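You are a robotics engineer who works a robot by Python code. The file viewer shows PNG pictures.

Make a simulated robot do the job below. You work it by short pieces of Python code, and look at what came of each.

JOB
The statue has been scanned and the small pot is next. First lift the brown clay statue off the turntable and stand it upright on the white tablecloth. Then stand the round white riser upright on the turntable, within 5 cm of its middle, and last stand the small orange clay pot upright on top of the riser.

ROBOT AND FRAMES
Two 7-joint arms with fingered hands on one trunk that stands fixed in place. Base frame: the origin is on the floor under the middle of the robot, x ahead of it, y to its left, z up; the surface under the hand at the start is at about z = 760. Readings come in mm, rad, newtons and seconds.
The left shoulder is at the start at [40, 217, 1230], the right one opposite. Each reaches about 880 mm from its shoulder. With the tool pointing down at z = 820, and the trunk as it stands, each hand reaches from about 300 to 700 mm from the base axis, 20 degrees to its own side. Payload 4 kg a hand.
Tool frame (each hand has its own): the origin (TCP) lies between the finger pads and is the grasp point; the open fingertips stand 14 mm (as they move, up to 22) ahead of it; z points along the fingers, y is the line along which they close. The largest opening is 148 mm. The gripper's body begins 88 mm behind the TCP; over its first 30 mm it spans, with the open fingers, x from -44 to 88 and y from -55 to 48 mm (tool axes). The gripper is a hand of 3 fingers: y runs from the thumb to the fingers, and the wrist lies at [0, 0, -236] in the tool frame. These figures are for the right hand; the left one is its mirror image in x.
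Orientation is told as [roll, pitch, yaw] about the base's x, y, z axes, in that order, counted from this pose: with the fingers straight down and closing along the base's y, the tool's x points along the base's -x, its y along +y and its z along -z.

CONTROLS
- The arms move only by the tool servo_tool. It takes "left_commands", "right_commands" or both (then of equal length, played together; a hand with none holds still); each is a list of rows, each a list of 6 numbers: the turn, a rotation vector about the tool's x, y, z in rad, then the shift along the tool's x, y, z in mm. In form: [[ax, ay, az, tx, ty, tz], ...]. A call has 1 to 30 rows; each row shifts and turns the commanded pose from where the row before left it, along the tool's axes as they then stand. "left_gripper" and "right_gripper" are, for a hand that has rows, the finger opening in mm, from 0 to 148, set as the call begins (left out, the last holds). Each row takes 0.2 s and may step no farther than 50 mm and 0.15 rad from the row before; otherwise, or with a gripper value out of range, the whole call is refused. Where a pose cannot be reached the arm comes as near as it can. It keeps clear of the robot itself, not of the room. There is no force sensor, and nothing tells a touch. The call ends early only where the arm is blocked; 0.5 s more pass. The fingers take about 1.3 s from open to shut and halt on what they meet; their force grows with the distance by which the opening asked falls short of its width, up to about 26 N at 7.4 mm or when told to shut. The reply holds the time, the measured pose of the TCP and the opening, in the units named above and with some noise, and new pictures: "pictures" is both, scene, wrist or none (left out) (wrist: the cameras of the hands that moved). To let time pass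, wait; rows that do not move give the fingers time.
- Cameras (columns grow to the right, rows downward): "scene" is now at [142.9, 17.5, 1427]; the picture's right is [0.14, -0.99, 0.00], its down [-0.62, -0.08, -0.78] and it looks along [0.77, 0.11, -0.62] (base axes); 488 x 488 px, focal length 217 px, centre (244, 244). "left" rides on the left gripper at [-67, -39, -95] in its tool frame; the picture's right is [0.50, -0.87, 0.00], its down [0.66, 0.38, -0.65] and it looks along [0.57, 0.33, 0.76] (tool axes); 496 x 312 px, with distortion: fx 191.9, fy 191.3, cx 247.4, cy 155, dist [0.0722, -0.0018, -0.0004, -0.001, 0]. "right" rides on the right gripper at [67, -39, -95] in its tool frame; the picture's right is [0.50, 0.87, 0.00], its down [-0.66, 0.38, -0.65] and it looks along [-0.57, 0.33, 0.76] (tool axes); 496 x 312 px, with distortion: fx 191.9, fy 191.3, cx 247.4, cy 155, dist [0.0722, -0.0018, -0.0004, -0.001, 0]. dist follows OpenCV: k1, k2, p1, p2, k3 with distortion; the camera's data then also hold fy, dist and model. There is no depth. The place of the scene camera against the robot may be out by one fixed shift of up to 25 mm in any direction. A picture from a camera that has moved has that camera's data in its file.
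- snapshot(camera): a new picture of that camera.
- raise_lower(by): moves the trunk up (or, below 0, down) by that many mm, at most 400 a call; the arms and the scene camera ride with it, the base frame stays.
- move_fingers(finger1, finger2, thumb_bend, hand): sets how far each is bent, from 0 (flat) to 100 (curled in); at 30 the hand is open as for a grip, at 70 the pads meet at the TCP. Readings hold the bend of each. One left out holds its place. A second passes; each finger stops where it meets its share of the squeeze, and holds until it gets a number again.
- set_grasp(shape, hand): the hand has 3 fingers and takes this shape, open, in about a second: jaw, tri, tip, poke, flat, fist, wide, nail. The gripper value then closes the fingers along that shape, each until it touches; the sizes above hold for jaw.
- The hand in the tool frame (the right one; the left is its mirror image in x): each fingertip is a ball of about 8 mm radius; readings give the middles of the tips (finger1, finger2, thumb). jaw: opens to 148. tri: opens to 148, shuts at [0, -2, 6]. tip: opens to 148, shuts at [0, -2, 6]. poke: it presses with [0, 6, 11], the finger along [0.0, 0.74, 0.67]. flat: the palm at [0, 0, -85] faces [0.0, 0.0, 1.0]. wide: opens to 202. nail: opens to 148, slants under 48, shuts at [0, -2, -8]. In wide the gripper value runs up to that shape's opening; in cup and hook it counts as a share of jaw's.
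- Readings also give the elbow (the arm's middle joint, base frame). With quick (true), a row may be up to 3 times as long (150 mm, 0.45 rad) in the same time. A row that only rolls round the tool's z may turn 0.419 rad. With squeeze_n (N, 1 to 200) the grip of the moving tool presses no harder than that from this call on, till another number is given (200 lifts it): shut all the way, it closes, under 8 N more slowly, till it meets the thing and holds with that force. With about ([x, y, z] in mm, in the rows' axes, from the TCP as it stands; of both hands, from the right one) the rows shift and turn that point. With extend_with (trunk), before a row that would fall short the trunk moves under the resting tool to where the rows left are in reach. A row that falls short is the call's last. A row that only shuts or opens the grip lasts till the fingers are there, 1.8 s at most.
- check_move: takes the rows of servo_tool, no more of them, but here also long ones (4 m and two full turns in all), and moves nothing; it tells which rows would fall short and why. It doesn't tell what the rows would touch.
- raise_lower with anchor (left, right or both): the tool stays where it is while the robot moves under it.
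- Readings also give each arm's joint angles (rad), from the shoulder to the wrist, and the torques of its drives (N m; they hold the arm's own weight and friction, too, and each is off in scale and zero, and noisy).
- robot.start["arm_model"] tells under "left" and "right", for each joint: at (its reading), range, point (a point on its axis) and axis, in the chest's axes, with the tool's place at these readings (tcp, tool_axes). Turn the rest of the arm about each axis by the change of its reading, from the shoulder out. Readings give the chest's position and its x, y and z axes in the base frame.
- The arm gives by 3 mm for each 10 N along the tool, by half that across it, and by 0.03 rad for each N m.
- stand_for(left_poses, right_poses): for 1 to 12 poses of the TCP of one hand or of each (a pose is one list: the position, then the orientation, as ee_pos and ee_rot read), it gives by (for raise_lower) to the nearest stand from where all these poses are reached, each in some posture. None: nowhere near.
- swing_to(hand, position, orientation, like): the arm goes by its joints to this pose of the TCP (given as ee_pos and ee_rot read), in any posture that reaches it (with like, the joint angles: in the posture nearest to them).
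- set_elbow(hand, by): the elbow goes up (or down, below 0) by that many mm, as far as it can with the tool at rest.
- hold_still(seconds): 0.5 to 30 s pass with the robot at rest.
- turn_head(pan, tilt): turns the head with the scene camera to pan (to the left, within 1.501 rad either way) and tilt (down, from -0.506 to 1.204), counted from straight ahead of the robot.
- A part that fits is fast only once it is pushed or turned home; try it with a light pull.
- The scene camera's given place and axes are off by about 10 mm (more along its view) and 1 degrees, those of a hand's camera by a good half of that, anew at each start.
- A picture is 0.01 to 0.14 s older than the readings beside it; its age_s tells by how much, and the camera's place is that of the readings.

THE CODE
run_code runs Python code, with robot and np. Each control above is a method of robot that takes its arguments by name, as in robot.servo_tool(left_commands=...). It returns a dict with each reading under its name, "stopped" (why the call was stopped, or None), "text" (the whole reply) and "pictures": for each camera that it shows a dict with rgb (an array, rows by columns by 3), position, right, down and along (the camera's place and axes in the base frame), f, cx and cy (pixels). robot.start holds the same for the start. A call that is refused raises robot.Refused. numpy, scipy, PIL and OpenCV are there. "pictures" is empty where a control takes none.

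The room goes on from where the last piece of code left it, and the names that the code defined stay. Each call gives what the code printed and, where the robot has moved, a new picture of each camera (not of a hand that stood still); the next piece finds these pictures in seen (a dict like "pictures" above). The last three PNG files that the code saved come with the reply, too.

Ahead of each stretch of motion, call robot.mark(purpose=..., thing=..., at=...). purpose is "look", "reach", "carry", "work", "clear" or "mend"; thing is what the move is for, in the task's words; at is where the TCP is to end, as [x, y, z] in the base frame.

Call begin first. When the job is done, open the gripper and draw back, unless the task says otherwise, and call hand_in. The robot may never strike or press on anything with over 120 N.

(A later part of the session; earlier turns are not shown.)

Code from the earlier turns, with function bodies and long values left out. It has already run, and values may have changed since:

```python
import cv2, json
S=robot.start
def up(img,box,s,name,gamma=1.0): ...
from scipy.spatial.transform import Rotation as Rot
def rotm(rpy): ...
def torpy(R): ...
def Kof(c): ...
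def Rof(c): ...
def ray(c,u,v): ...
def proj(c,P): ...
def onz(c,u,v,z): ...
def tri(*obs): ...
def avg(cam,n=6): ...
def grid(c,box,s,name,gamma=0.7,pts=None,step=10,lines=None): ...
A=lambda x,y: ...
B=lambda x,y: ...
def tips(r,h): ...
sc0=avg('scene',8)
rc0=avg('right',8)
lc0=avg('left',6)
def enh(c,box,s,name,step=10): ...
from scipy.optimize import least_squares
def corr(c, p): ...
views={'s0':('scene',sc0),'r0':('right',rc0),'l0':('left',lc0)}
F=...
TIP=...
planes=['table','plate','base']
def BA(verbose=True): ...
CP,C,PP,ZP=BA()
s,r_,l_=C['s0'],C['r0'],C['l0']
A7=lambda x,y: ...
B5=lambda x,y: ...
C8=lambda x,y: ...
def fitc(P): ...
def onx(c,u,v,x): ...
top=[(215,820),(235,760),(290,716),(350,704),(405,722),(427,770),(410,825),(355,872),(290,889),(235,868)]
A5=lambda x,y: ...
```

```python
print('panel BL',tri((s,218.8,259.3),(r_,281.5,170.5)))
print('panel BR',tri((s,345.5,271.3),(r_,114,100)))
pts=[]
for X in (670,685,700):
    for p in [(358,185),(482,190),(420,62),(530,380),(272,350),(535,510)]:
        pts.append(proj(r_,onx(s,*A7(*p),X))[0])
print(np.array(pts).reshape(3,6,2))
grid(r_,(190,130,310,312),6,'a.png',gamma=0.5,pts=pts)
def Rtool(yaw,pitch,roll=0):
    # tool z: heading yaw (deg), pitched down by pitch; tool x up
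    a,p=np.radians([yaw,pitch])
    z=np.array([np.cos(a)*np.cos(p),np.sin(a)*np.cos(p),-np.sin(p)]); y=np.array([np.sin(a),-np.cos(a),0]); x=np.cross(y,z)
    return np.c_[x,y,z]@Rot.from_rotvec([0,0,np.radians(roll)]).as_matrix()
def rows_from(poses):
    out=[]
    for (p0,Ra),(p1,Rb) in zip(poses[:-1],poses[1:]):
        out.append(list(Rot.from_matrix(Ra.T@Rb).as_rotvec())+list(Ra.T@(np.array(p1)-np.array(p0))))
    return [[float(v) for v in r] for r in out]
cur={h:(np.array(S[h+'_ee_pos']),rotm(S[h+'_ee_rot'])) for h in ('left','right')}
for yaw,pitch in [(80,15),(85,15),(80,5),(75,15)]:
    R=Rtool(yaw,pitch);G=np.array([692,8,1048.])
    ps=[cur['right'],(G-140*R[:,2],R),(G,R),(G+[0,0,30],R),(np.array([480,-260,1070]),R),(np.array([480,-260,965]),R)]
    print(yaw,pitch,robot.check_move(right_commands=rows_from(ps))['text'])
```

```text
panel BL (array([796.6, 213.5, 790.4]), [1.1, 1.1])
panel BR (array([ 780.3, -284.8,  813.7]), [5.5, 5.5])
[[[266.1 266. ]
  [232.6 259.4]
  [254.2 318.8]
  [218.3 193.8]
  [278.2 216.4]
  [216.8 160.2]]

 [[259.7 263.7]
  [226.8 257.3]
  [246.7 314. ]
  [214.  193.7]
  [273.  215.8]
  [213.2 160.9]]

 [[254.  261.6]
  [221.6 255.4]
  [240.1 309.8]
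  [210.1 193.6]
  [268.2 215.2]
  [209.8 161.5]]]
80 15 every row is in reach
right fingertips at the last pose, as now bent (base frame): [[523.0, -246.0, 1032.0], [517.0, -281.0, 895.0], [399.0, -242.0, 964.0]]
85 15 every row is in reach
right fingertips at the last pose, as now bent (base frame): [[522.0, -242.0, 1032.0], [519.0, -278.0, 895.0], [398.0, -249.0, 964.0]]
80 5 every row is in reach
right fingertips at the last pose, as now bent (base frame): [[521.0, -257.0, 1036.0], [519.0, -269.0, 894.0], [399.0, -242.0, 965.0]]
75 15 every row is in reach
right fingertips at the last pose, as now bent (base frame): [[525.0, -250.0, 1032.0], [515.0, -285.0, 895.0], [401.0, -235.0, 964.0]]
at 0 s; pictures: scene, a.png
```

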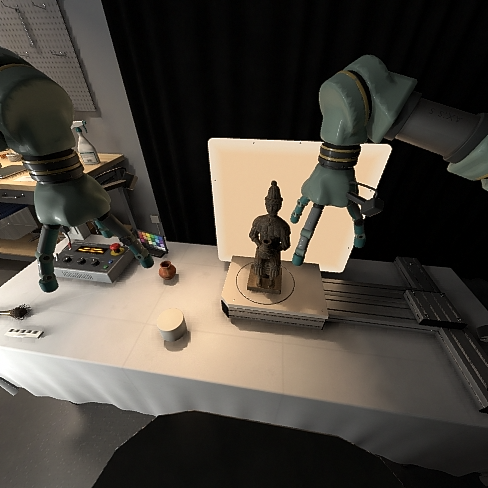

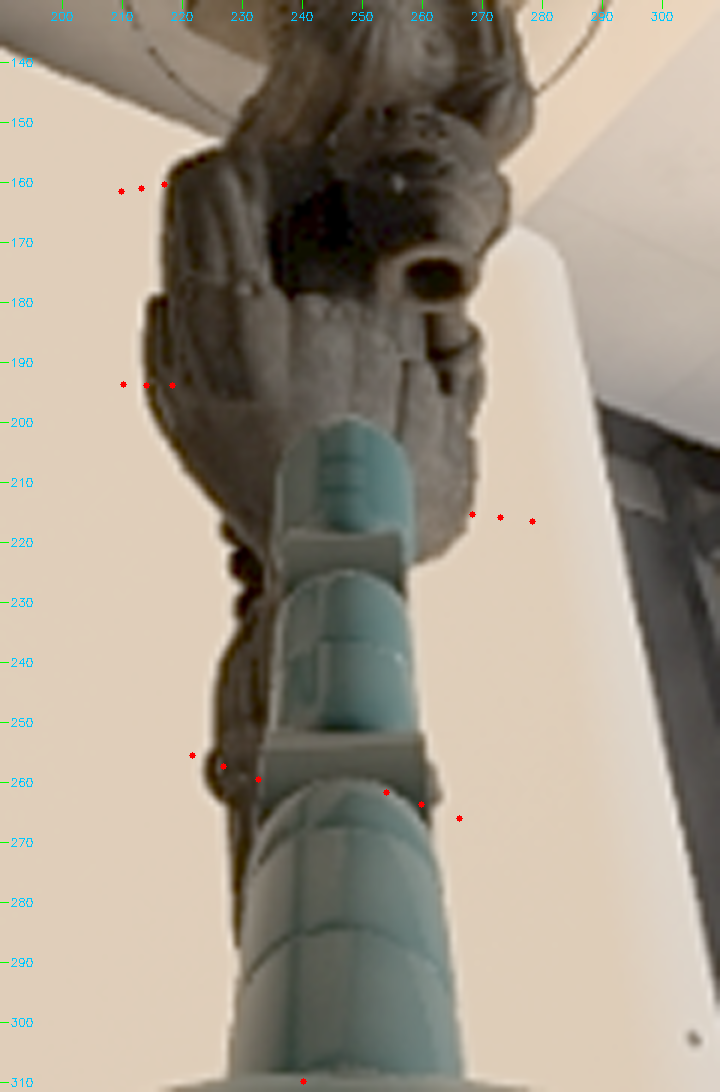

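```python
from scipy.spatial.transform import Slerp
from scipy.interpolate import CubicSpline, BSpline
def path(ctrl,Ra,Rb,vmax=38,wmax=0.13,rot=(0,1),nmin=3):
    # Bezier through control points, eased; rotation slerps over the part rot of the way
    ctrl=np.array(ctrl,float);from math import comb
    t=np.linspace(0,1,400);n=len(ctrl)-1
    P=sum(comb(n,i)*((1-t)**(n-i)*t**i)[:,None]*ctrl[i] for i in range(n+1))
    rv=Rot.from_matrix(Ra.T@Rb).as_rotvec();ang=np.linalg.norm(rv)
    w=np.clip((t-rot[0])/(rot[1]-rot[0]),0,1); w=0.5*w+0.5*w*w*(3-2*w)
    ds=np.maximum(np.linalg.norm(np.diff(P,axis=0),axis=1)/vmax,np.diff(w)*ang/wmax)+1e-9
    L=np.r_[0,np.cumsum(ds)];N=max(nmin,int(np.ceil(L[-1]+1.9)))
    prof=np.minimum(1,np.minimum(np.arange(1,N+1),np.arange(N,0,-1))/3+0.02); u=np.r_[0,np.cumsum(prof)]/prof.sum()*L[-1]
    tt=np.interp(u,L,t)
    return [(np.array([np.interp(a,t,P[:,k]) for k in range(3)]),Ra@Rot.from_rotvec(rv*np.interp(a,t,w)).as_matrix()) for a in tt]
def handpts(h,r=82):
    pts=[]
    for a in (30,150,270):
        d=np.array([np.cos(np.radians(a)),np.sin(np.radians(a)),0])
        for w in np.linspace(0,1,8):
            pts.append(np.r_[d*(38+(r+4-38)*w**0.75)+[0,0,-85+87*w],13])
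    for z in (-110,-130): pts.append([0,0,z,52])
    for z in (-170,-200,-236): pts.append([0,0,z,48])
    pts.append([67 if h=='right' else -67,-39,-105,30])
    return np.array(pts,float)
def boxd(P,lo,hi): return np.linalg.norm(np.maximum(0,np.maximum(np.array(lo)-P,P-np.array(hi))),axis=1)
def clear(ps,h,boxes,r=82):
    H=handpts(h,r);out={}
    for n,(lo,hi) in boxes.items():
        out[n]=[int((boxd(p+H[:,:3]@R.T,lo,hi)-H[:,3]).min()) for p,R in ps]
    return out
BOX={'body':([605,-58,842],[722,80,1090]),'head':([660,-16,1090],[715,36,1196]),'panel':([790,-300,780],[830,220,1320])}
Rg=Rtool(82,12);G=np.array([692,8,1048.]);PRE=G-135*Rg[:,2]
ps=path([cur['right'][0],[560,-150,1130],PRE-45*Rg[:,2],PRE],cur['right'][1],Rg)
rows=rows_from(ps);print(len(rows),PRE,np.abs(np.array(rows)).max(0))
print(clear(ps,'right',BOX))
print(robot.check_move(right_commands=rows)['text'])
```

```text
18 [ 673.6 -122.8 1076.1] [ 0.1  0.1  0.1 14.3 10.8  7.2]
{'body': [44, 40, 34, 34, 38, 45, 54, 63, 70, 67, 68, 70, 72, 73, 73, 73, 60, 48, 40], 'head': [61, 59, 58, 63, 72, 83, 94, 105, 95, 83, 74, 69, 69, 73, 78, 82, 84, 84, 82], 'panel': [187, 181, 169, 153, 139, 127, 114, 99, 87, 78, 73, 72, 70, 66, 63, 61, 61, 61, 58]}
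every row is in reach
right fingertips at the last pose, as now bent (base frame): [[716.0, -111.0, 1145.0], [712.0, -140.0, 1006.0], [592.0, -108.0, 1076.0]]
at 0 s; pictures: scene
```

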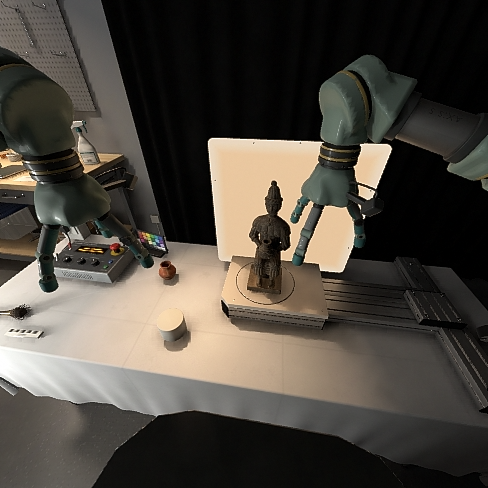

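```python
grid(sc0,(280,0,488,488),3,'a.png',gamma=0.35,step=20)
for p in [(436,331),(482,410),(395,257),(465,325),(477,330),(283,393),(400,411),(330,322)]: print(p,onz(s,*p,760))
```

```text
(436, 331) [ 599.5 -546.9  760. ]
(482, 410) [ 388.8 -545.6  760. ]
(395, 257) [ 962.6 -558.5  760. ]
(465, 325) [ 636.6 -653.3  760. ]
(477, 330) [ 622.7 -680.3  760. ]
(283, 393) [354.2 -60.2 760. ]
(400, 411) [ 357.4 -344.5  760. ]
(330, 322) [ 582.9 -214.3  760. ]
at 0 s; pictures: a.png
```

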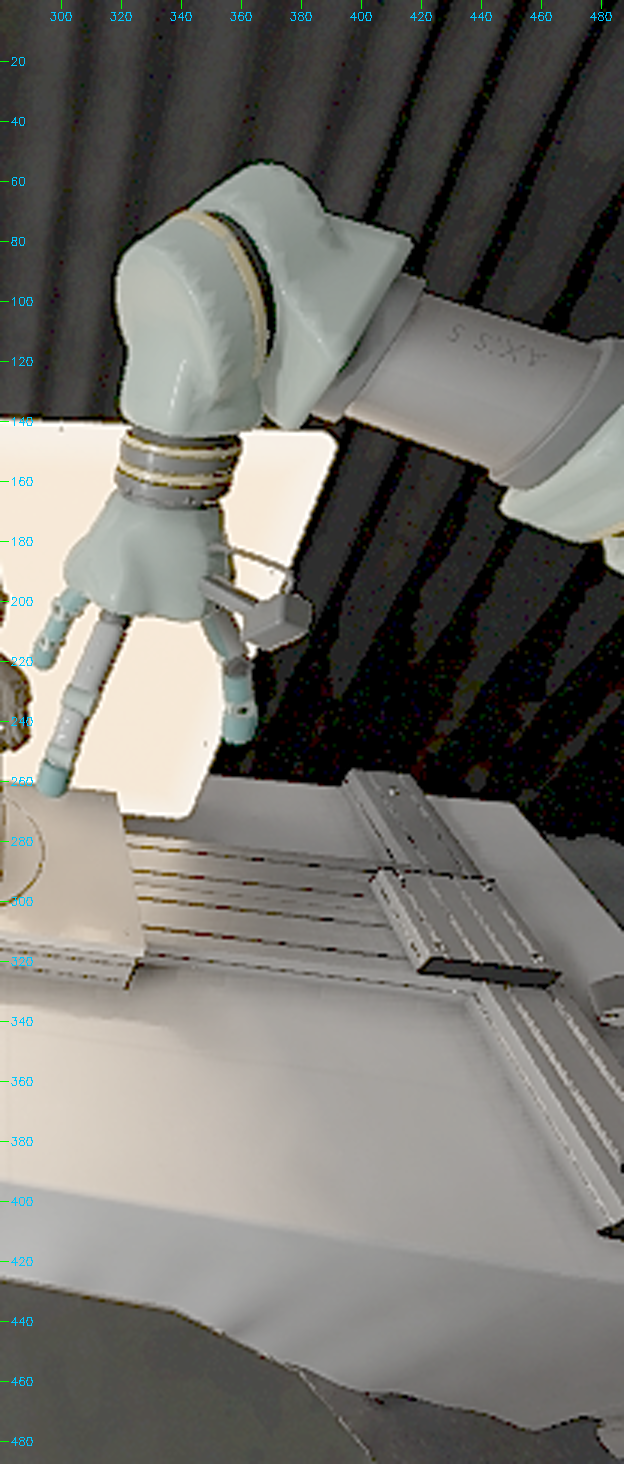

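```python
robot.mark(purpose="look",thing="the place on the white tablecloth for the statue",at=[float(v) for v in cur['right'][0]])
r=robot.turn_head(pan=-0.42,tilt=0.668)
sc1=avg('scene',5);print(sc1['position'],sc1['along'].tolist())
grid(sc1,(0,0,488,488),2,'a.png',gamma=0.5,step=20)
```

```text
[ 133.8  -46.2 1427.1] [0.7141, -0.3198, -0.6227]
at 1 s; pictures: scene, a.png
```

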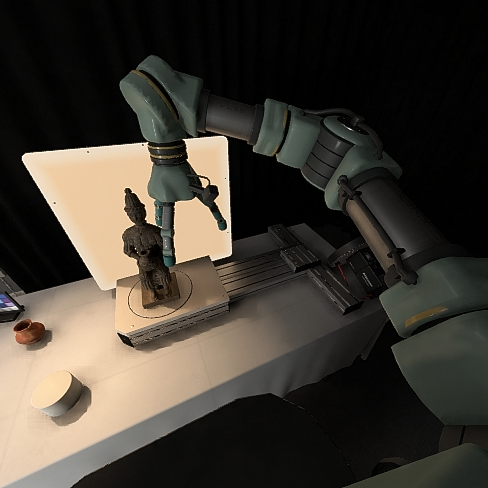

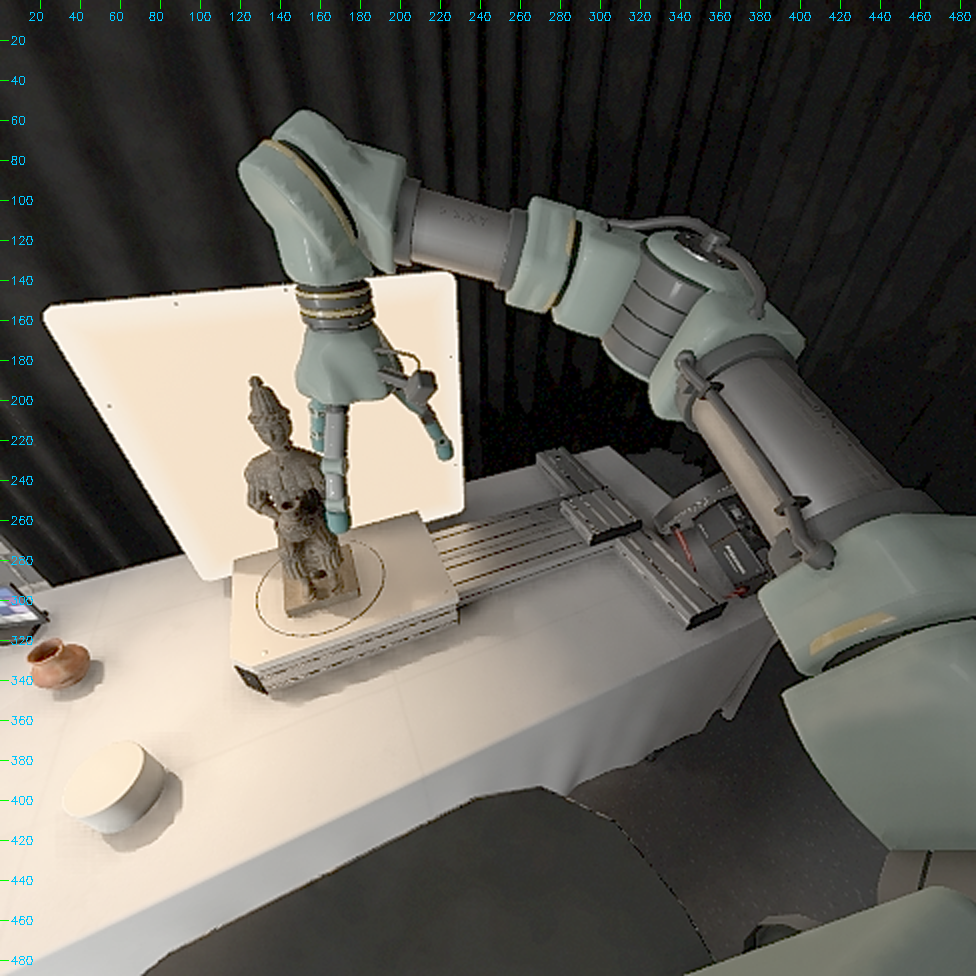

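```python
grid(sc1,(250,200,410,340),6,'a.png',gamma=0.45)
s1=corr(sc1,CP['scene'])
for p in [(347,313),(365,297),(333,265),(365,243),(342,267),(350,290)]: print(p,onz(s1,*p,760),onz(s1,*p,900))
```

```text
(347, 313) [ 390.3 -555.3  760. ] [ 333.9 -446.1  900. ]
(365, 297) [ 416.3 -667.6  760. ] [ 354.3 -534.3  900. ]
(333, 265) [ 598.3 -677.1  760. ] [ 497.1 -541.8  900. ]
(365, 243) [ 658.9 -929.8  760. ] [ 544.7 -740.1  900. ]
(342, 267) [ 573.3 -704.1  760. ] [ 477.5 -563.   900. ]
(350, 290) [ 463.7 -641.2  760. ] [ 391.5 -513.6  900. ]
at 1 s; pictures: a.png
```

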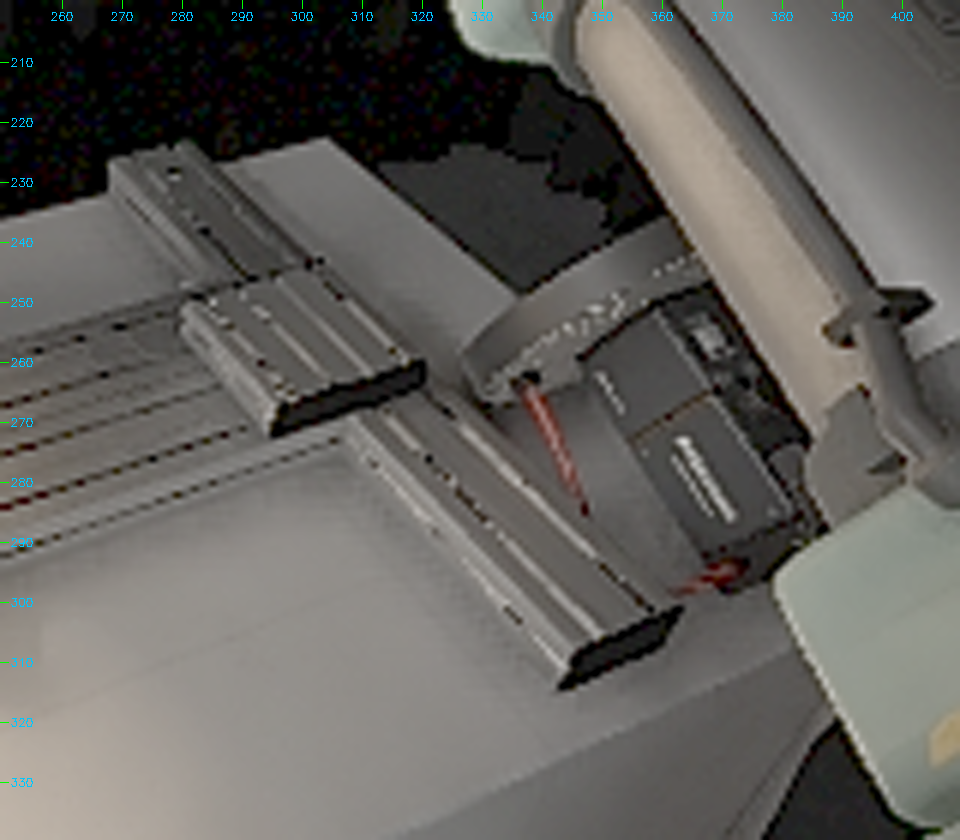

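```python
def go(h,ps,grip=None,**kw):
    rows=rows_from(ps)
    a={h+'_commands':rows}
    if grip is not None: a[h+'_gripper']=grip
    r=robot.servo_tool(**a,**kw)
    cur[h]=ps[-1]
    R=rotm(r[h+'_ee_rot'])
    print('stopped',r['stopped'],'t',r['time'],'pos',r[h+'_ee_pos'],'err',np.array(r[h+'_ee_pos'])-ps[-1][0],'rot err deg',np.degrees(Rot.from_matrix(R@ps[-1][1].T).as_rotvec()),'open',r[h+'_opening'])
    for k in ('bend','fingertips','joint angles','joint torques','elbow'): print('  ',k,r[h+'_'+k])
    print('   chest',r['chest position'])
    return r
robot.mark(purpose="reach",thing="brown clay statue",at=[float(v) for v in G])
r1=go('right',ps)
rc1=avg('right',6);sc2=avg('scene',5)
grid(rc1,(0,0,496,312),3,'a.png',gamma=0.55,step=20)
grid(sc2,(90,150,330,360),5,'b.png',gamma=0.6)
```

```text
stopped None t 6.3 pos [672.5, -125.6, 1075.5] err [-1.1 -2.8 -0.6] rot err deg [0.1 0.  0. ] open 147.9
   bend [30.0, 30.0, 30.0]
   fingertips [[70.9, 40.8, 6.1], [-70.8, 41.3, 6.3], [0.1, -82.1, 6.3]]
   joint angles [1.15, 0.452, -0.714, 0.768, -1.473, 1.637, 2.831]
   joint torques [19.37, 3.51, 3.95, 4.26, 0.88, 0.28, 0.07]
   elbow [357.2, -359.4, 1109.7]
   chest [5.1, 0.5, 1226.5]
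at 6 s; pictures: scene, right, a.png, b.png
```

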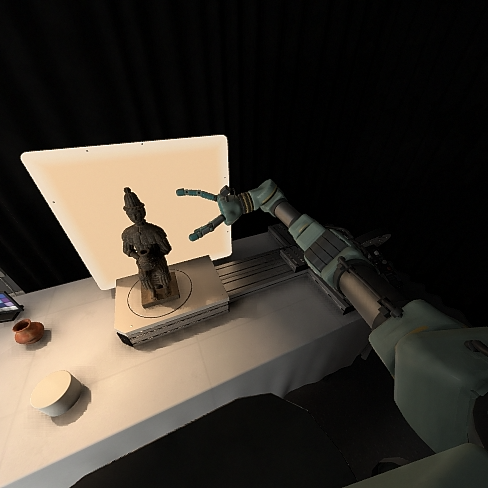

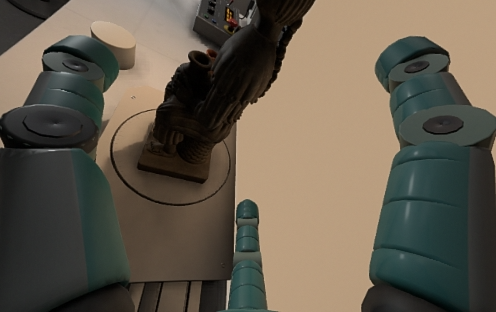

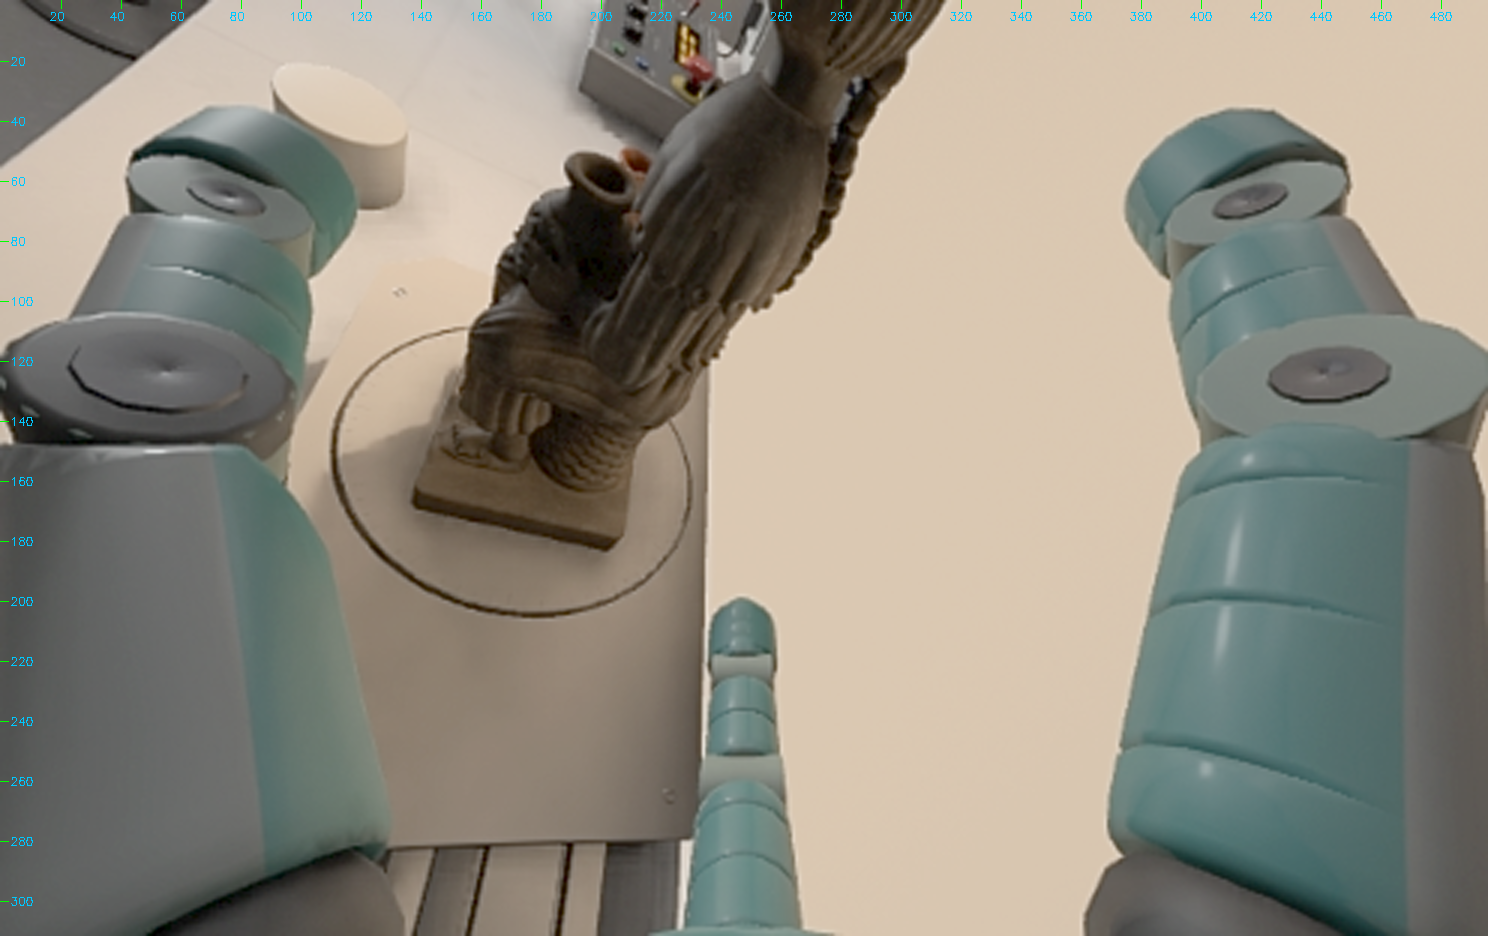

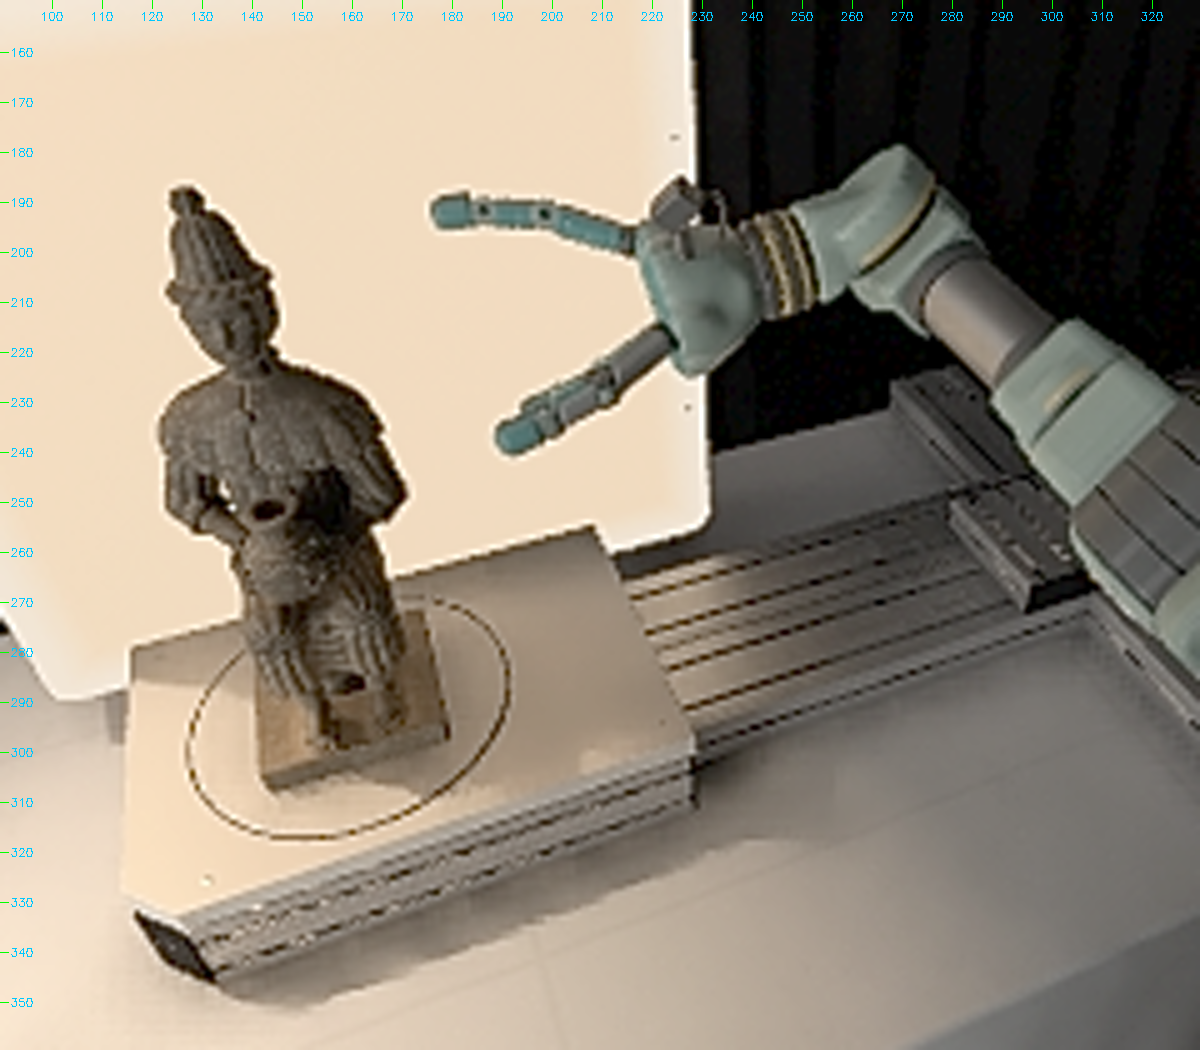

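```python
grid(rc1,(120,0,320,200),6,'a.png',gamma=0.42)
grid(rc1,(80,10,240,110),7,'b.png',gamma=1.0)
```

```text
at 6 s; pictures: a.png, b.png
```

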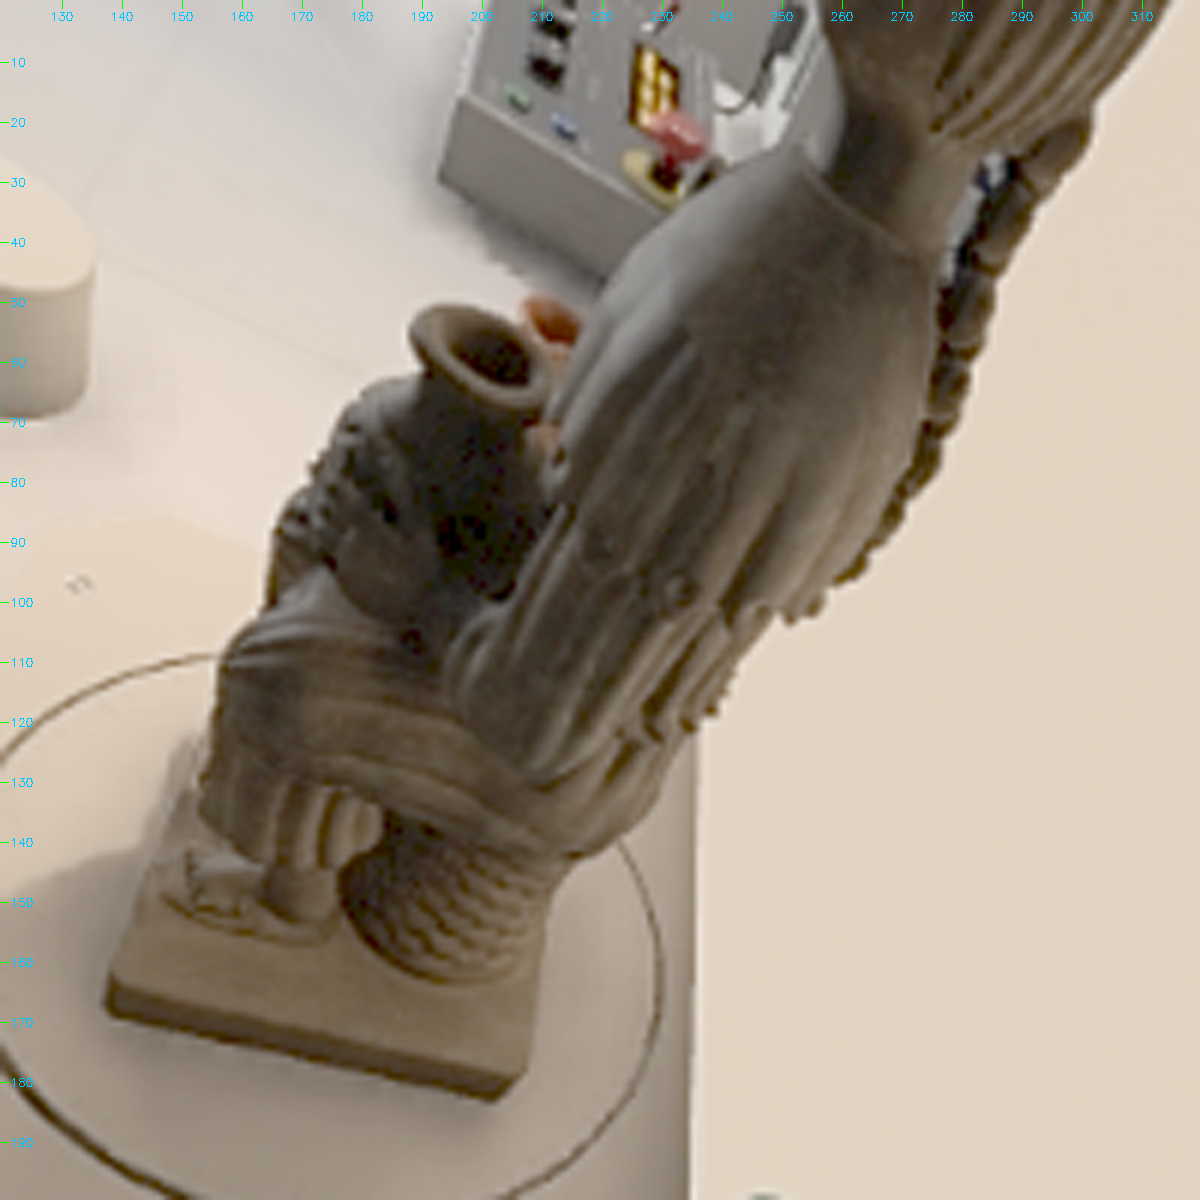

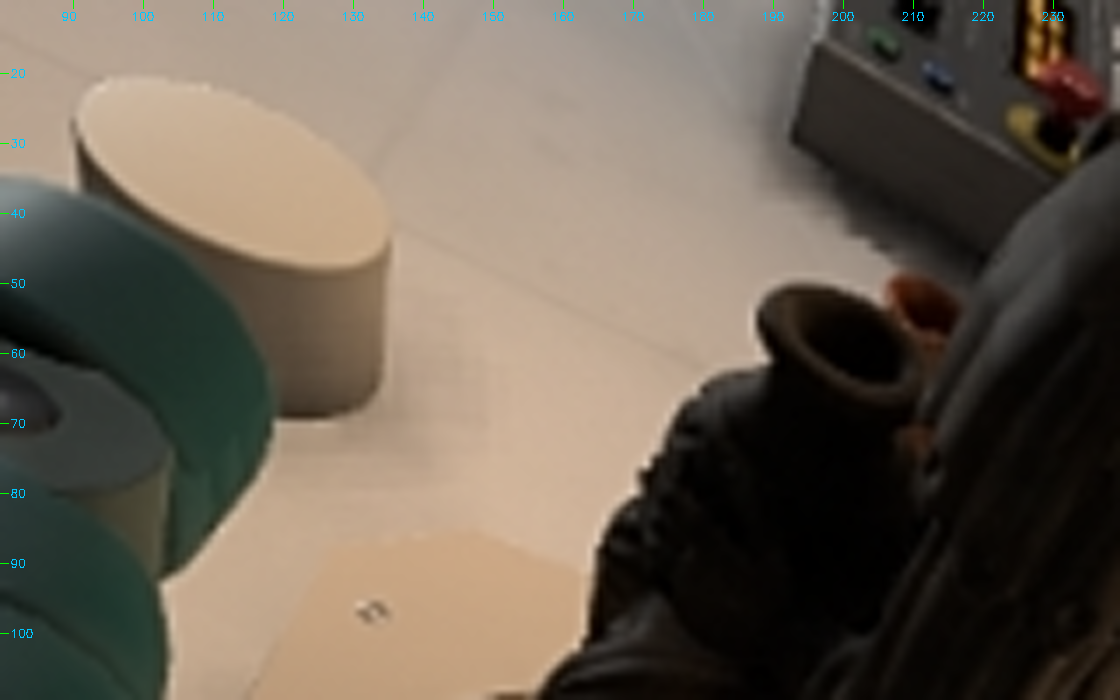

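```python
views['r1']=('right',rc1);views['s2']=('scene',sc2)
def Z(box,s_): return lambda x,y:(box[0]+(x+.5)/s_-.5,box[1]+(y+.5)/s_-.5)
a6=Z((120,0),6);b7=Z((80,10),7);c3=Z((0,0),3);d5=Z((90,150),5)
def add(n,v,uv,sg=.6,pl=None):
    if n not in F: F[n]=(pl,{})
    F[n][1][v]=(uv[0],uv[1],sg)
add('jug','r1',a6(481,357),.6);add('hFL','r1',b7(373,610),.4);add('pFL','r1',b7(330,552),.8);add('pFL2','r1',b7(474,531),.8)
add('hBR','r1',c3(668,796),.5);add('pBR','r1',c3(698,838),1.5);add('bFR','r1',a6(110,980),.8);add('c2','r1',b7(365,203),1.0)
add('bBR','r1',a6(526,1072),.7,'base');add('bBR','r0',B5(366,627),.7)
add('pot','r1',b7(932,310),1.0)
add('jug','s2',d5(269,510),.5);add('hFL','s2',d5(207,880),.5);add('hFR','s2',d5(662,722),.5);add('pBR','s2',d5(592,526),.6);add('pFR','s2',d5(697,748),.8)
add('pBL','s2',d5(131,650),.6,'plate');add('pBL','s0',(232.1,255.6),.6);add('c1','s2',d5(540,940),1.2)
add('box','r1',b7(792,140),.7,'table');add('box','s0',(111.3,282.8),.7)
TIP.append(('s2',r1,'right',[d5(447,212),(np.nan,np.nan),d5(513,438)],1.0))
TIP[-1]=('s2',dict(r1,right_fingertips=[r1['right_fingertips'][0],r1['right_fingertips'][2]]),'right',[d5(447,212),d5(513,438)],1.0)
CP,C,PP,ZP=BA()
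def ony(c,u,v,y):
    o,d=ray(c,u,v); return o+d*(y-o[1])/d[1]
c=C['r1']
for n,p in dict(chest0=(795,150),chest1=(700,197),chest2=(640,243),chest3=(590,310),chest4=(552,400),jugF=(410,330),jugB=(552,390),neckF=(843,130),neckB=(968,170),back0=(940,260),back1=(930,390),back2=(900,480),back3=(840,575),back4=(780,615),back5=(715,712),back6=(655,810),br0=(1090,130),br1=(1010,260),br2=(970,400),br3=(935,490),br4=(862,575)).items():
    print(n,ony(c,*a6(*p),10),ony(c,*a6(*p),-10))
```

```text
cost 30.35349552258252
scene [-0.61, 0.28, 0.65] [ 4.5 20.9  9.6]
right [0.61, 0.02, 0.31] [0.8 3.  7.3]
left [-0.21, 0.16, -0.15] [-3.2 -1.3  6.7]
planes [758.3 840.4 859. ] [2.9 2.1 2.6] tip [3.  0.7]
pFR [ 548.2 -183.4  840.3] [1.7 1.3 2.2] [('s0', [0.1, 0.4]), ('r0', [0.1, -0.1]), ('s2', [-0.2, -1.1])]
pBR [ 778.6 -183.   840.3] [2.5 1.2 2.2] [('s0', [0.1, -0.5]), ('r0', [0.2, -0.1]), ('r1', [-0.3, -0.1]), ('s2', [0.5, -0.1])]
pFL [549.7 119.1 840.2] [1.5 2.  2.2] [('s0', [-0.2, -0.5]), ('r0', [-0.6, 0.7]), ('r1', [-0.8, -0.3])]
pFL2 [578.1 148.6 840.3] [1.5 2.5 2.2] [('s0', [0.8, -0.1]), ('r0', [-0.2, -0.1]), ('r1', [0.1, -0.4])]
hFL [565.1 103.8 840.6] [1.1 1.5 2.1] [('s0', [0.3, 0.3]), ('r0', [0.6, 0.0]), ('r1', [0.2, 0.1]), ('s2', [0.2, 0.2])]
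hFR [ 567.3 -167.7  840.5] [1.6 1.1 2.2] [('s0', [-0.3, -0.6]), ('r0', [-0.2, 0.0]), ('s2', [0.2, 1.2])]
hBR [ 761.7 -166.   840.4] [2.1 1.1 2.2] [('s0', [-0.1, 0.1]), ('r0', [0.1, -0.3]), ('r1', [0.1, 0.0])]
jug [ 643.3   19.3 1024.4] [1.1 1.2 1.3] [('s0', [0.2, 0.3]), ('r0', [-0.1, -0.2]), ('r1', [0.6, -0.4]), ('s2', [-0.1, 0.5])]
bFR [608.7 -38.6 859. ] [1.3 1.4 2.5] [('s0', [-0.3, 0.4]), ('r0', [-0.5, 0.7]), ('r1', [-0.4, -0.0])]
bFL [611.8  68.7 859. ] [2.  1.8 2.6] [('s0', [0.2, 0.1]), ('r0', [0.1, 0.2])]
prof [ 551.3 -181.3  763.4] [2.8 1.9 7.2] [('s0', [-0.1, -0.0]), ('r0', [-0.1, -0.1])]
c1 [499.3 -58.9 758.3] [2.  1.7 2.9] [('s0', [-0.6, -2.2]), ('r0', [-0.5, -0.6]), ('s2', [-0.4, 2.1])]
pot [701.2 400.8 826.4] [2.6 3.6 3.2] [('s0', [0.1, -0.0]), ('r0', [0.1, -0.1]), ('r1', [0.4, 0.2])]
c2 [488.7 386.6 758.2] [1.9 2.8 2.9] [('s0', [-0.5, -0.3]), ('l0', [-0.0, -0.5]), ('r1', [-1.8, -0.0])]
c3 [789.9 389.9 758.3] [4.7 4.6 2.9] [('s0', [-0.1, -0.6]), ('r0', [0.0, -0.9])]
c4 [353.9 383.6 758.2] [2.4 3.  2.9] [('s0', [0.4, -0.8]), ('l0', [0.2, 0.8])]
bBR [715.4 -39.9 859. ] [1.9 1.7 2.6] [('r1', [-0.4, 0.4]), ('r0', [0.3, 0.9])]
pBL [774.3 149.4 840.4] [3.3 2.4 2.2] [('s2', [-0.1, 0.2]), ('s0', [0.2, -0.2])]
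box [631.2 607.  758.4] [2.7 4.9 2.9] [('r1', [0.2, 0.4]), ('s0', [-0.2, 0.4])]
s0left [[1.1, -1.5], [-1.2, -0.3], [0.4, -0.4]]
s0right [[-0.6, 0.4], [-0.5, -0.7], [0.2, 0.2]]
r0right [[-6.9, 2.6], [-1.0, 2.7], [2.8, 0.3]]
l0left [[1.9, -0.6], [-0.5, 4.7], [-5.1, -1.4]]
s2right [[0.0, -0.8], [-0.3, 0.2]]
chest0 [ 675.1   10.  1084.8] [ 670.4  -10.  1091.6]
chest1 [ 665.    10.  1071.8] [ 661.3  -10.  1079.9]
chest2 [ 659.3   10.  1060.8] [ 656.2  -10.  1070. ]
chest3 [ 656.1   10.  1046.7] [ 653.3  -10.  1057.2]
chest4 [ 656.   10. 1028.] [ 653.3  -10.  1040.3]
jugF [ 630.1   10.  1027.8] [ 629.8  -10.  1040.1]
jugB [ 655.4   10.  1029.8] [ 652.6  -10.  1042. ]
neckF [ 680.2   10.  1090.7] [ 675.1  -10.  1096.9]
neckB [ 700.5   10.  1095.7] [ 693.4  -10.  1101.4]
back0 [ 704.6   10.  1082.9] [ 697.1  -10.  1089.9]
back1 [ 716.6   10.  1063.9] [ 707.9  -10.  1072.7]
back2 [ 722.4   10.  1046. ] [ 713.2  -10.  1056.6]
back3 [ 724.2   10.  1020.9] [ 714.8  -10.  1033.9]
back4 [ 718.2   10.  1005.2] [ 709.4  -10.  1019.7]
back5 [719.2  10.  971.4] [710.3 -10.  989.2]
back6 [721.8  10.  930.5] [712.6 -10.  952.3]
br0 [ 713.8   10.  1108.9] [ 705.4  -10.  1113.3]
br1 [ 715.    10.  1088.6] [ 706.5  -10.  1095. ]
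br2 [ 724.4   10.  1065.9] [ 714.9  -10.  1074.6]
br3 [ 729.9   10.  1047.5] [ 720.  -10. 1058.]
br4 [ 728.4   10.  1023.2] [ 718.6  -10.  1036. ]
at 6 s; pictures: none, as the robot has not moved
```

```python
def fk(h,q):
    m=S['arm_model'][h];p=np.array(m['tcp'],float);R=np.array(m['tool_axes'],float).T
    for i in range(6,-1,-1):
        a=np.array(m['axis'][i],float);a/=np.linalg.norm(a);Q=Rot.from_rotvec(a*(q[i]-m['at'][i])).as_matrix();o=np.array(m['point'][i])
        p=o+Q@(p-o);R=Q@R
    return p,R
q=np.array(r1['right_joint angles'])
for e in (0.04,0.2,0.3,0.45,0.6,0.768):
    q[3]=e;p,R=fk('right',q);print(e,np.linalg.norm(p-236*R[:,2]-np.array(S['arm_model']['right']['point'][1])))
Rg=Rtool(79,11);G=np.array([702,2,1049.])
print('wrist dist',np.linalg.norm(G-236*Rg[:,2]-[39.5,-217,1227]))
ps=path([cur['right'][0],G-70*Rg[:,2],G],cur['right'][1],Rg,vmax=24,rot=(0,.6))
rows=rows_from(ps);print(len(rows),robot.check_move(right_commands=rows)['text'])
for yaw in (79,65,55):
    Rp=Rtool(yaw,11)
    pp=[cur['right'],(G,Rg),(G+[-5,0,30],Rg),(np.array([600,-80,1085]),Rg),(np.array([500,-200,1070]),Rp),(np.array([490,-210,965]),Rp),(np.array([490,-210,965])-110*Rp[:,2],Rp)]
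    print(yaw,robot.check_move(right_commands=rows_from(pp))['text'])
```

```text
0.04 644.0857039707234
0.2 645.8784516834398
0.3 644.9388479454371
0.45 640.5642664328142
0.6 632.6561264626921
0.768 619.6628409455964
wrist dist 632.4886799180176
8 every row is in reach
right fingertips at the last pose, as now bent (base frame): [[745.0, 11.0, 1119.0], [740.0, -16.0, 979.0], [621.0, 21.0, 1049.0]]
79 every row is in reach
right fingertips at the last pose, as now bent (base frame): [[512.0, -307.0, 1055.0], [507.0, -334.0, 916.0], [389.0, -297.0, 985.0]]
65 every row is in reach
right fingertips at the last pose, as now bent (base frame): [[488.0, -310.0, 1055.0], [477.0, -334.0, 916.0], [371.0, -270.0, 985.0]]
55 every row is in reach
right fingertips at the last pose, as now bent (base frame): [[471.0, -308.0, 1055.0], [456.0, -330.0, 916.0], [363.0, -249.0, 985.0]]
at 6 s; pictures: scene
```

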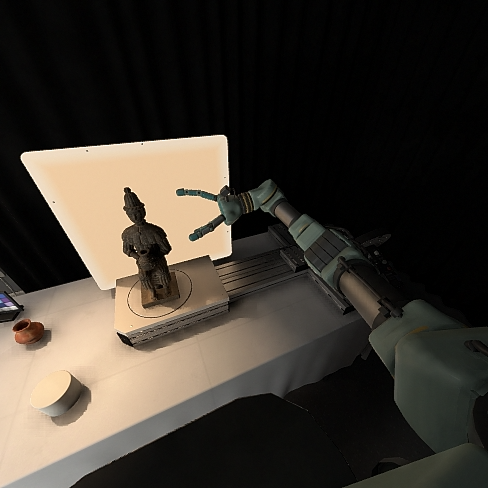

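```python
robot.mark(purpose="reach",thing="brown clay statue",at=[float(v) for v in G])
r2=go('right',ps)
rc2=avg('right',5);sc3=avg('scene',5)
grid(rc2,(0,0,496,312),3,'a.png',gamma=0.5,step=20)
grid(sc3,(100,170,240,320),7,'b.png',gamma=0.6)
```

```text
stopped None t 9.1 pos [700.2, -0.8, 1048.3] err [-1.8 -2.8 -0.7] rot err deg [ 0.  -0.1  0.1] open 147.9
   bend [30.0, 30.0, 30.0]
   fingertips [[70.9, 40.8, 6.1], [-70.8, 41.3, 6.3], [0.1, -82.1, 6.3]]
   joint angles [1.124, 0.204, -0.653, 0.688, -1.545, 1.4, 2.918]
   joint torques [21.22, 1.38, 2.91, 4.34, 0.85, 0.4, -0.01]
   elbow [374.6, -273.5, 1093.8]
   chest [6.2, 1.3, 1228.6]
at 9 s; pictures: scene, right, a.png, b.png
```

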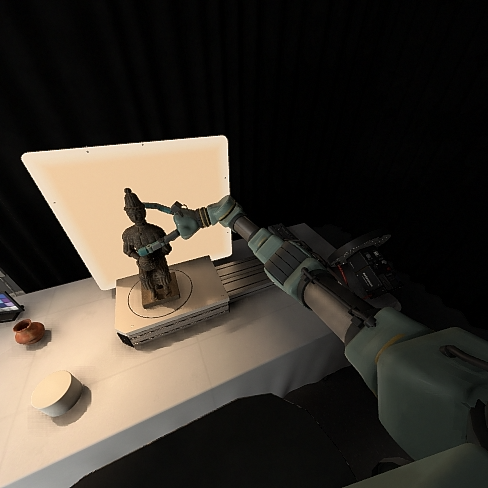

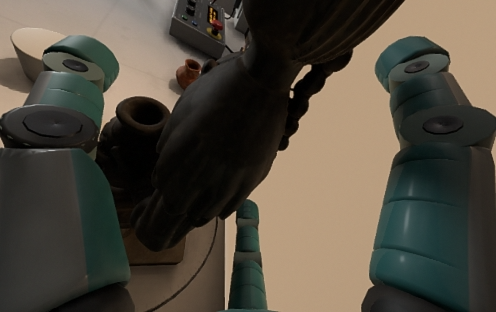

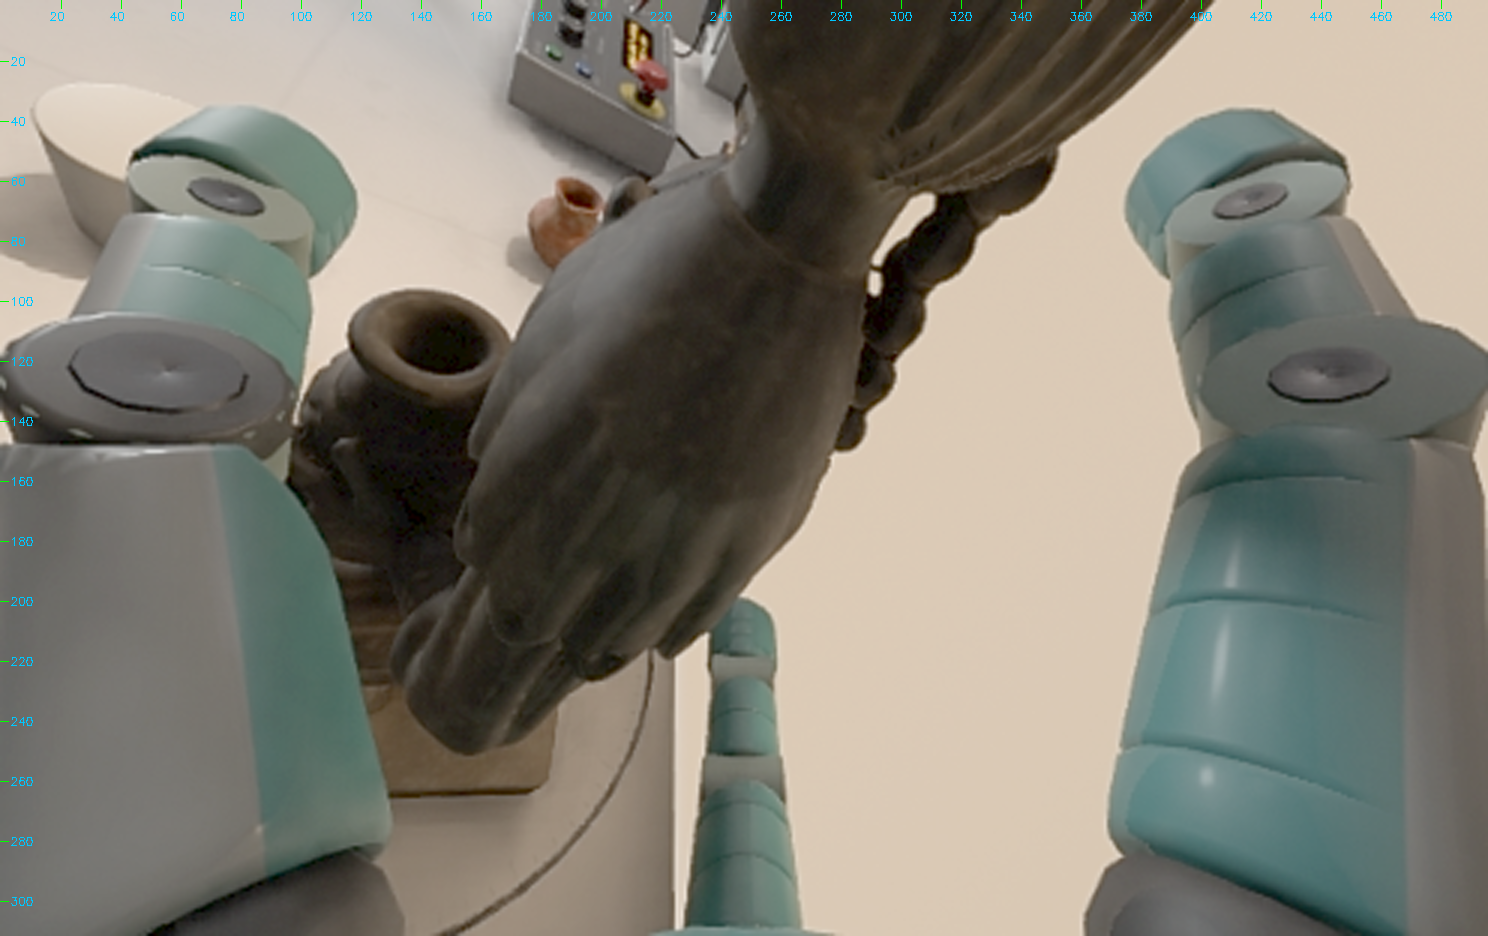

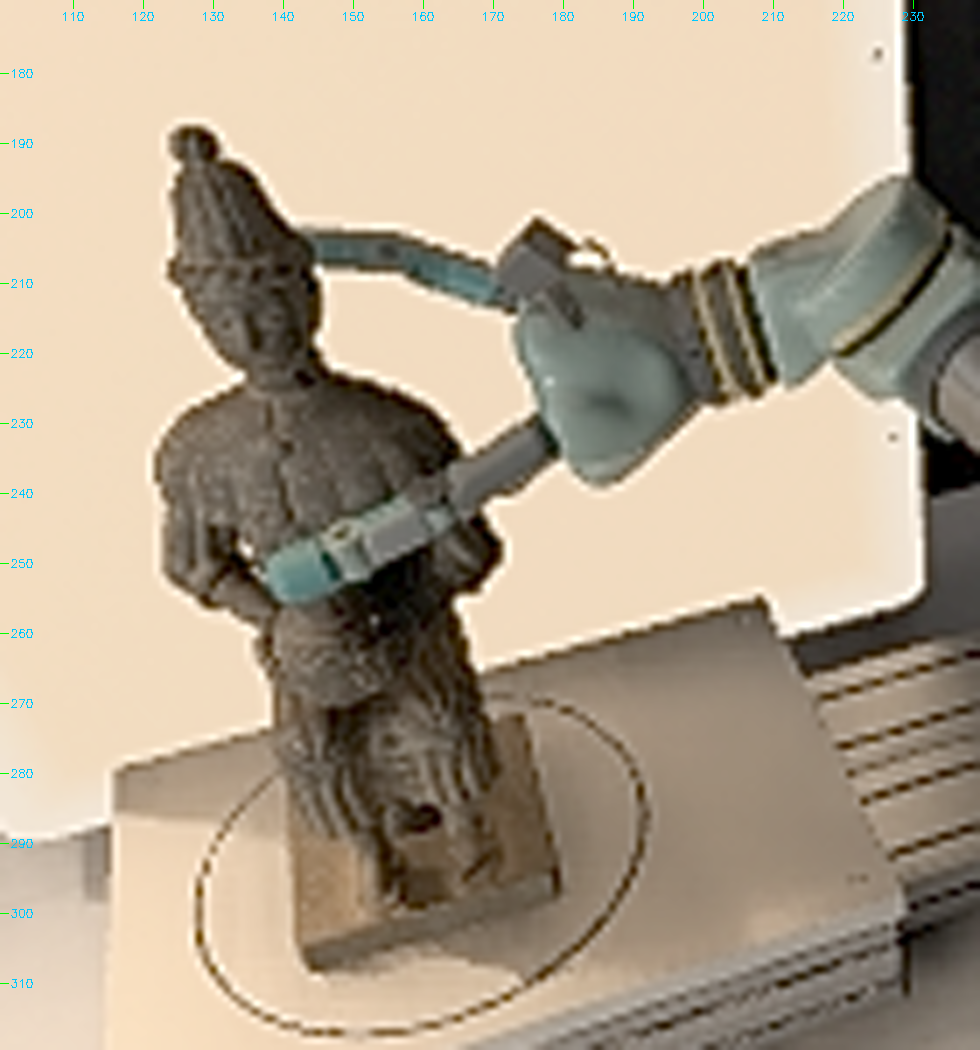

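```python
views['r2']=('right',rc2)
add('jug','r2',c3(432,342),1.0);add('pot','r2',c3(579,193),.5);add('box','r2',c3(509,103),.6);add('bBR','r2',c3(548,774),1.2)
add('nape','r2',c3(881,185),1.0);add('nape','r1',a6(936,128),1.0)
add('collarF','r2',c3(714,182),1.5);add('collarF','r1',a6(800,168),1.2)
add('braid_end','r2',c3(1045,160),2.5);add('braid_end','r1',a6(1078,122),1.5)
CP,C,PP,ZP=BA(False)
print(CP,ZP)
for n in ('jug','pot','nape','collarF','braid_end','bFR','bFL','bBR'): print(n,PP[n])
P2=np.array(r2['right_ee_pos']);R2=rotm(r2['right_ee_rot'])
L=[]
for a in (30,150,270):
    d=np.array([np.cos(np.radians(a)),np.sin(np.radians(a)),0])
    W=np.array([P2+R2@(d*r+[0,0,z]) for r,z in [(82,6),(70,10),(60,12),(50,14),(40,14),(30,13)]]);print(a,W.tolist().__repr__()[:0],W)
    L.append(proj(C['r2'],W))
grid(C['r2'],(60,0,440,280),3,'a.png',gamma=0.5,step=20,lines=L,pts=np.vstack(L))
```

```text
{'scene': array([-0. ,  0. ,  0. ,  4.6, 21. ,  9.6]), 'right': array([ 0. , -0. ,  0. ,  0.3,  2.8,  7.1]), 'left': array([-0. ,  0. , -0. , -3.2, -1.3,  6.6])} [757.8 840.2 858.2]
jug [ 643.7   19.4 1024.2]
pot [700.2 400.2 827.6]
nape [ 685.9  -10.5 1103.5]
collarF [ 679.8   23.5 1078.4]
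braid_end [ 705.5   -3.9 1112.2]
bFR [608.7 -38.3 858.2]
bFL [612.1  69.1 858.2]
bBR [716.3 -38.7 858.1]
30  [[ 744.    10.4 1117. ]
 [ 738.5   13.5 1106. ]
 [ 733.7   14.8 1097.1]
 [ 728.8   16.  1088.2]
 [ 723.6   15.4 1079.7]
 [ 718.2   13.7 1071.4]]
150  [[ 739.1  -16.   977.5]
 [ 734.4   -9.1  986.9]
 [ 730.1   -4.6  995.1]
 [ 725.9   -0.1 1003.2]
 [ 721.3    2.4 1011.7]
 [ 716.5    4.  1020.4]]
270  [[ 620.8   20.6 1047. ]
 [ 633.3   22.1 1046.3]
 [ 643.5   22.2 1045.9]
 [ 653.7   22.2 1045.6]
 [ 663.5   20.3 1045.6]
 [ 673.2   17.4 1045.8]]
at 9 s; pictures: a.png
```

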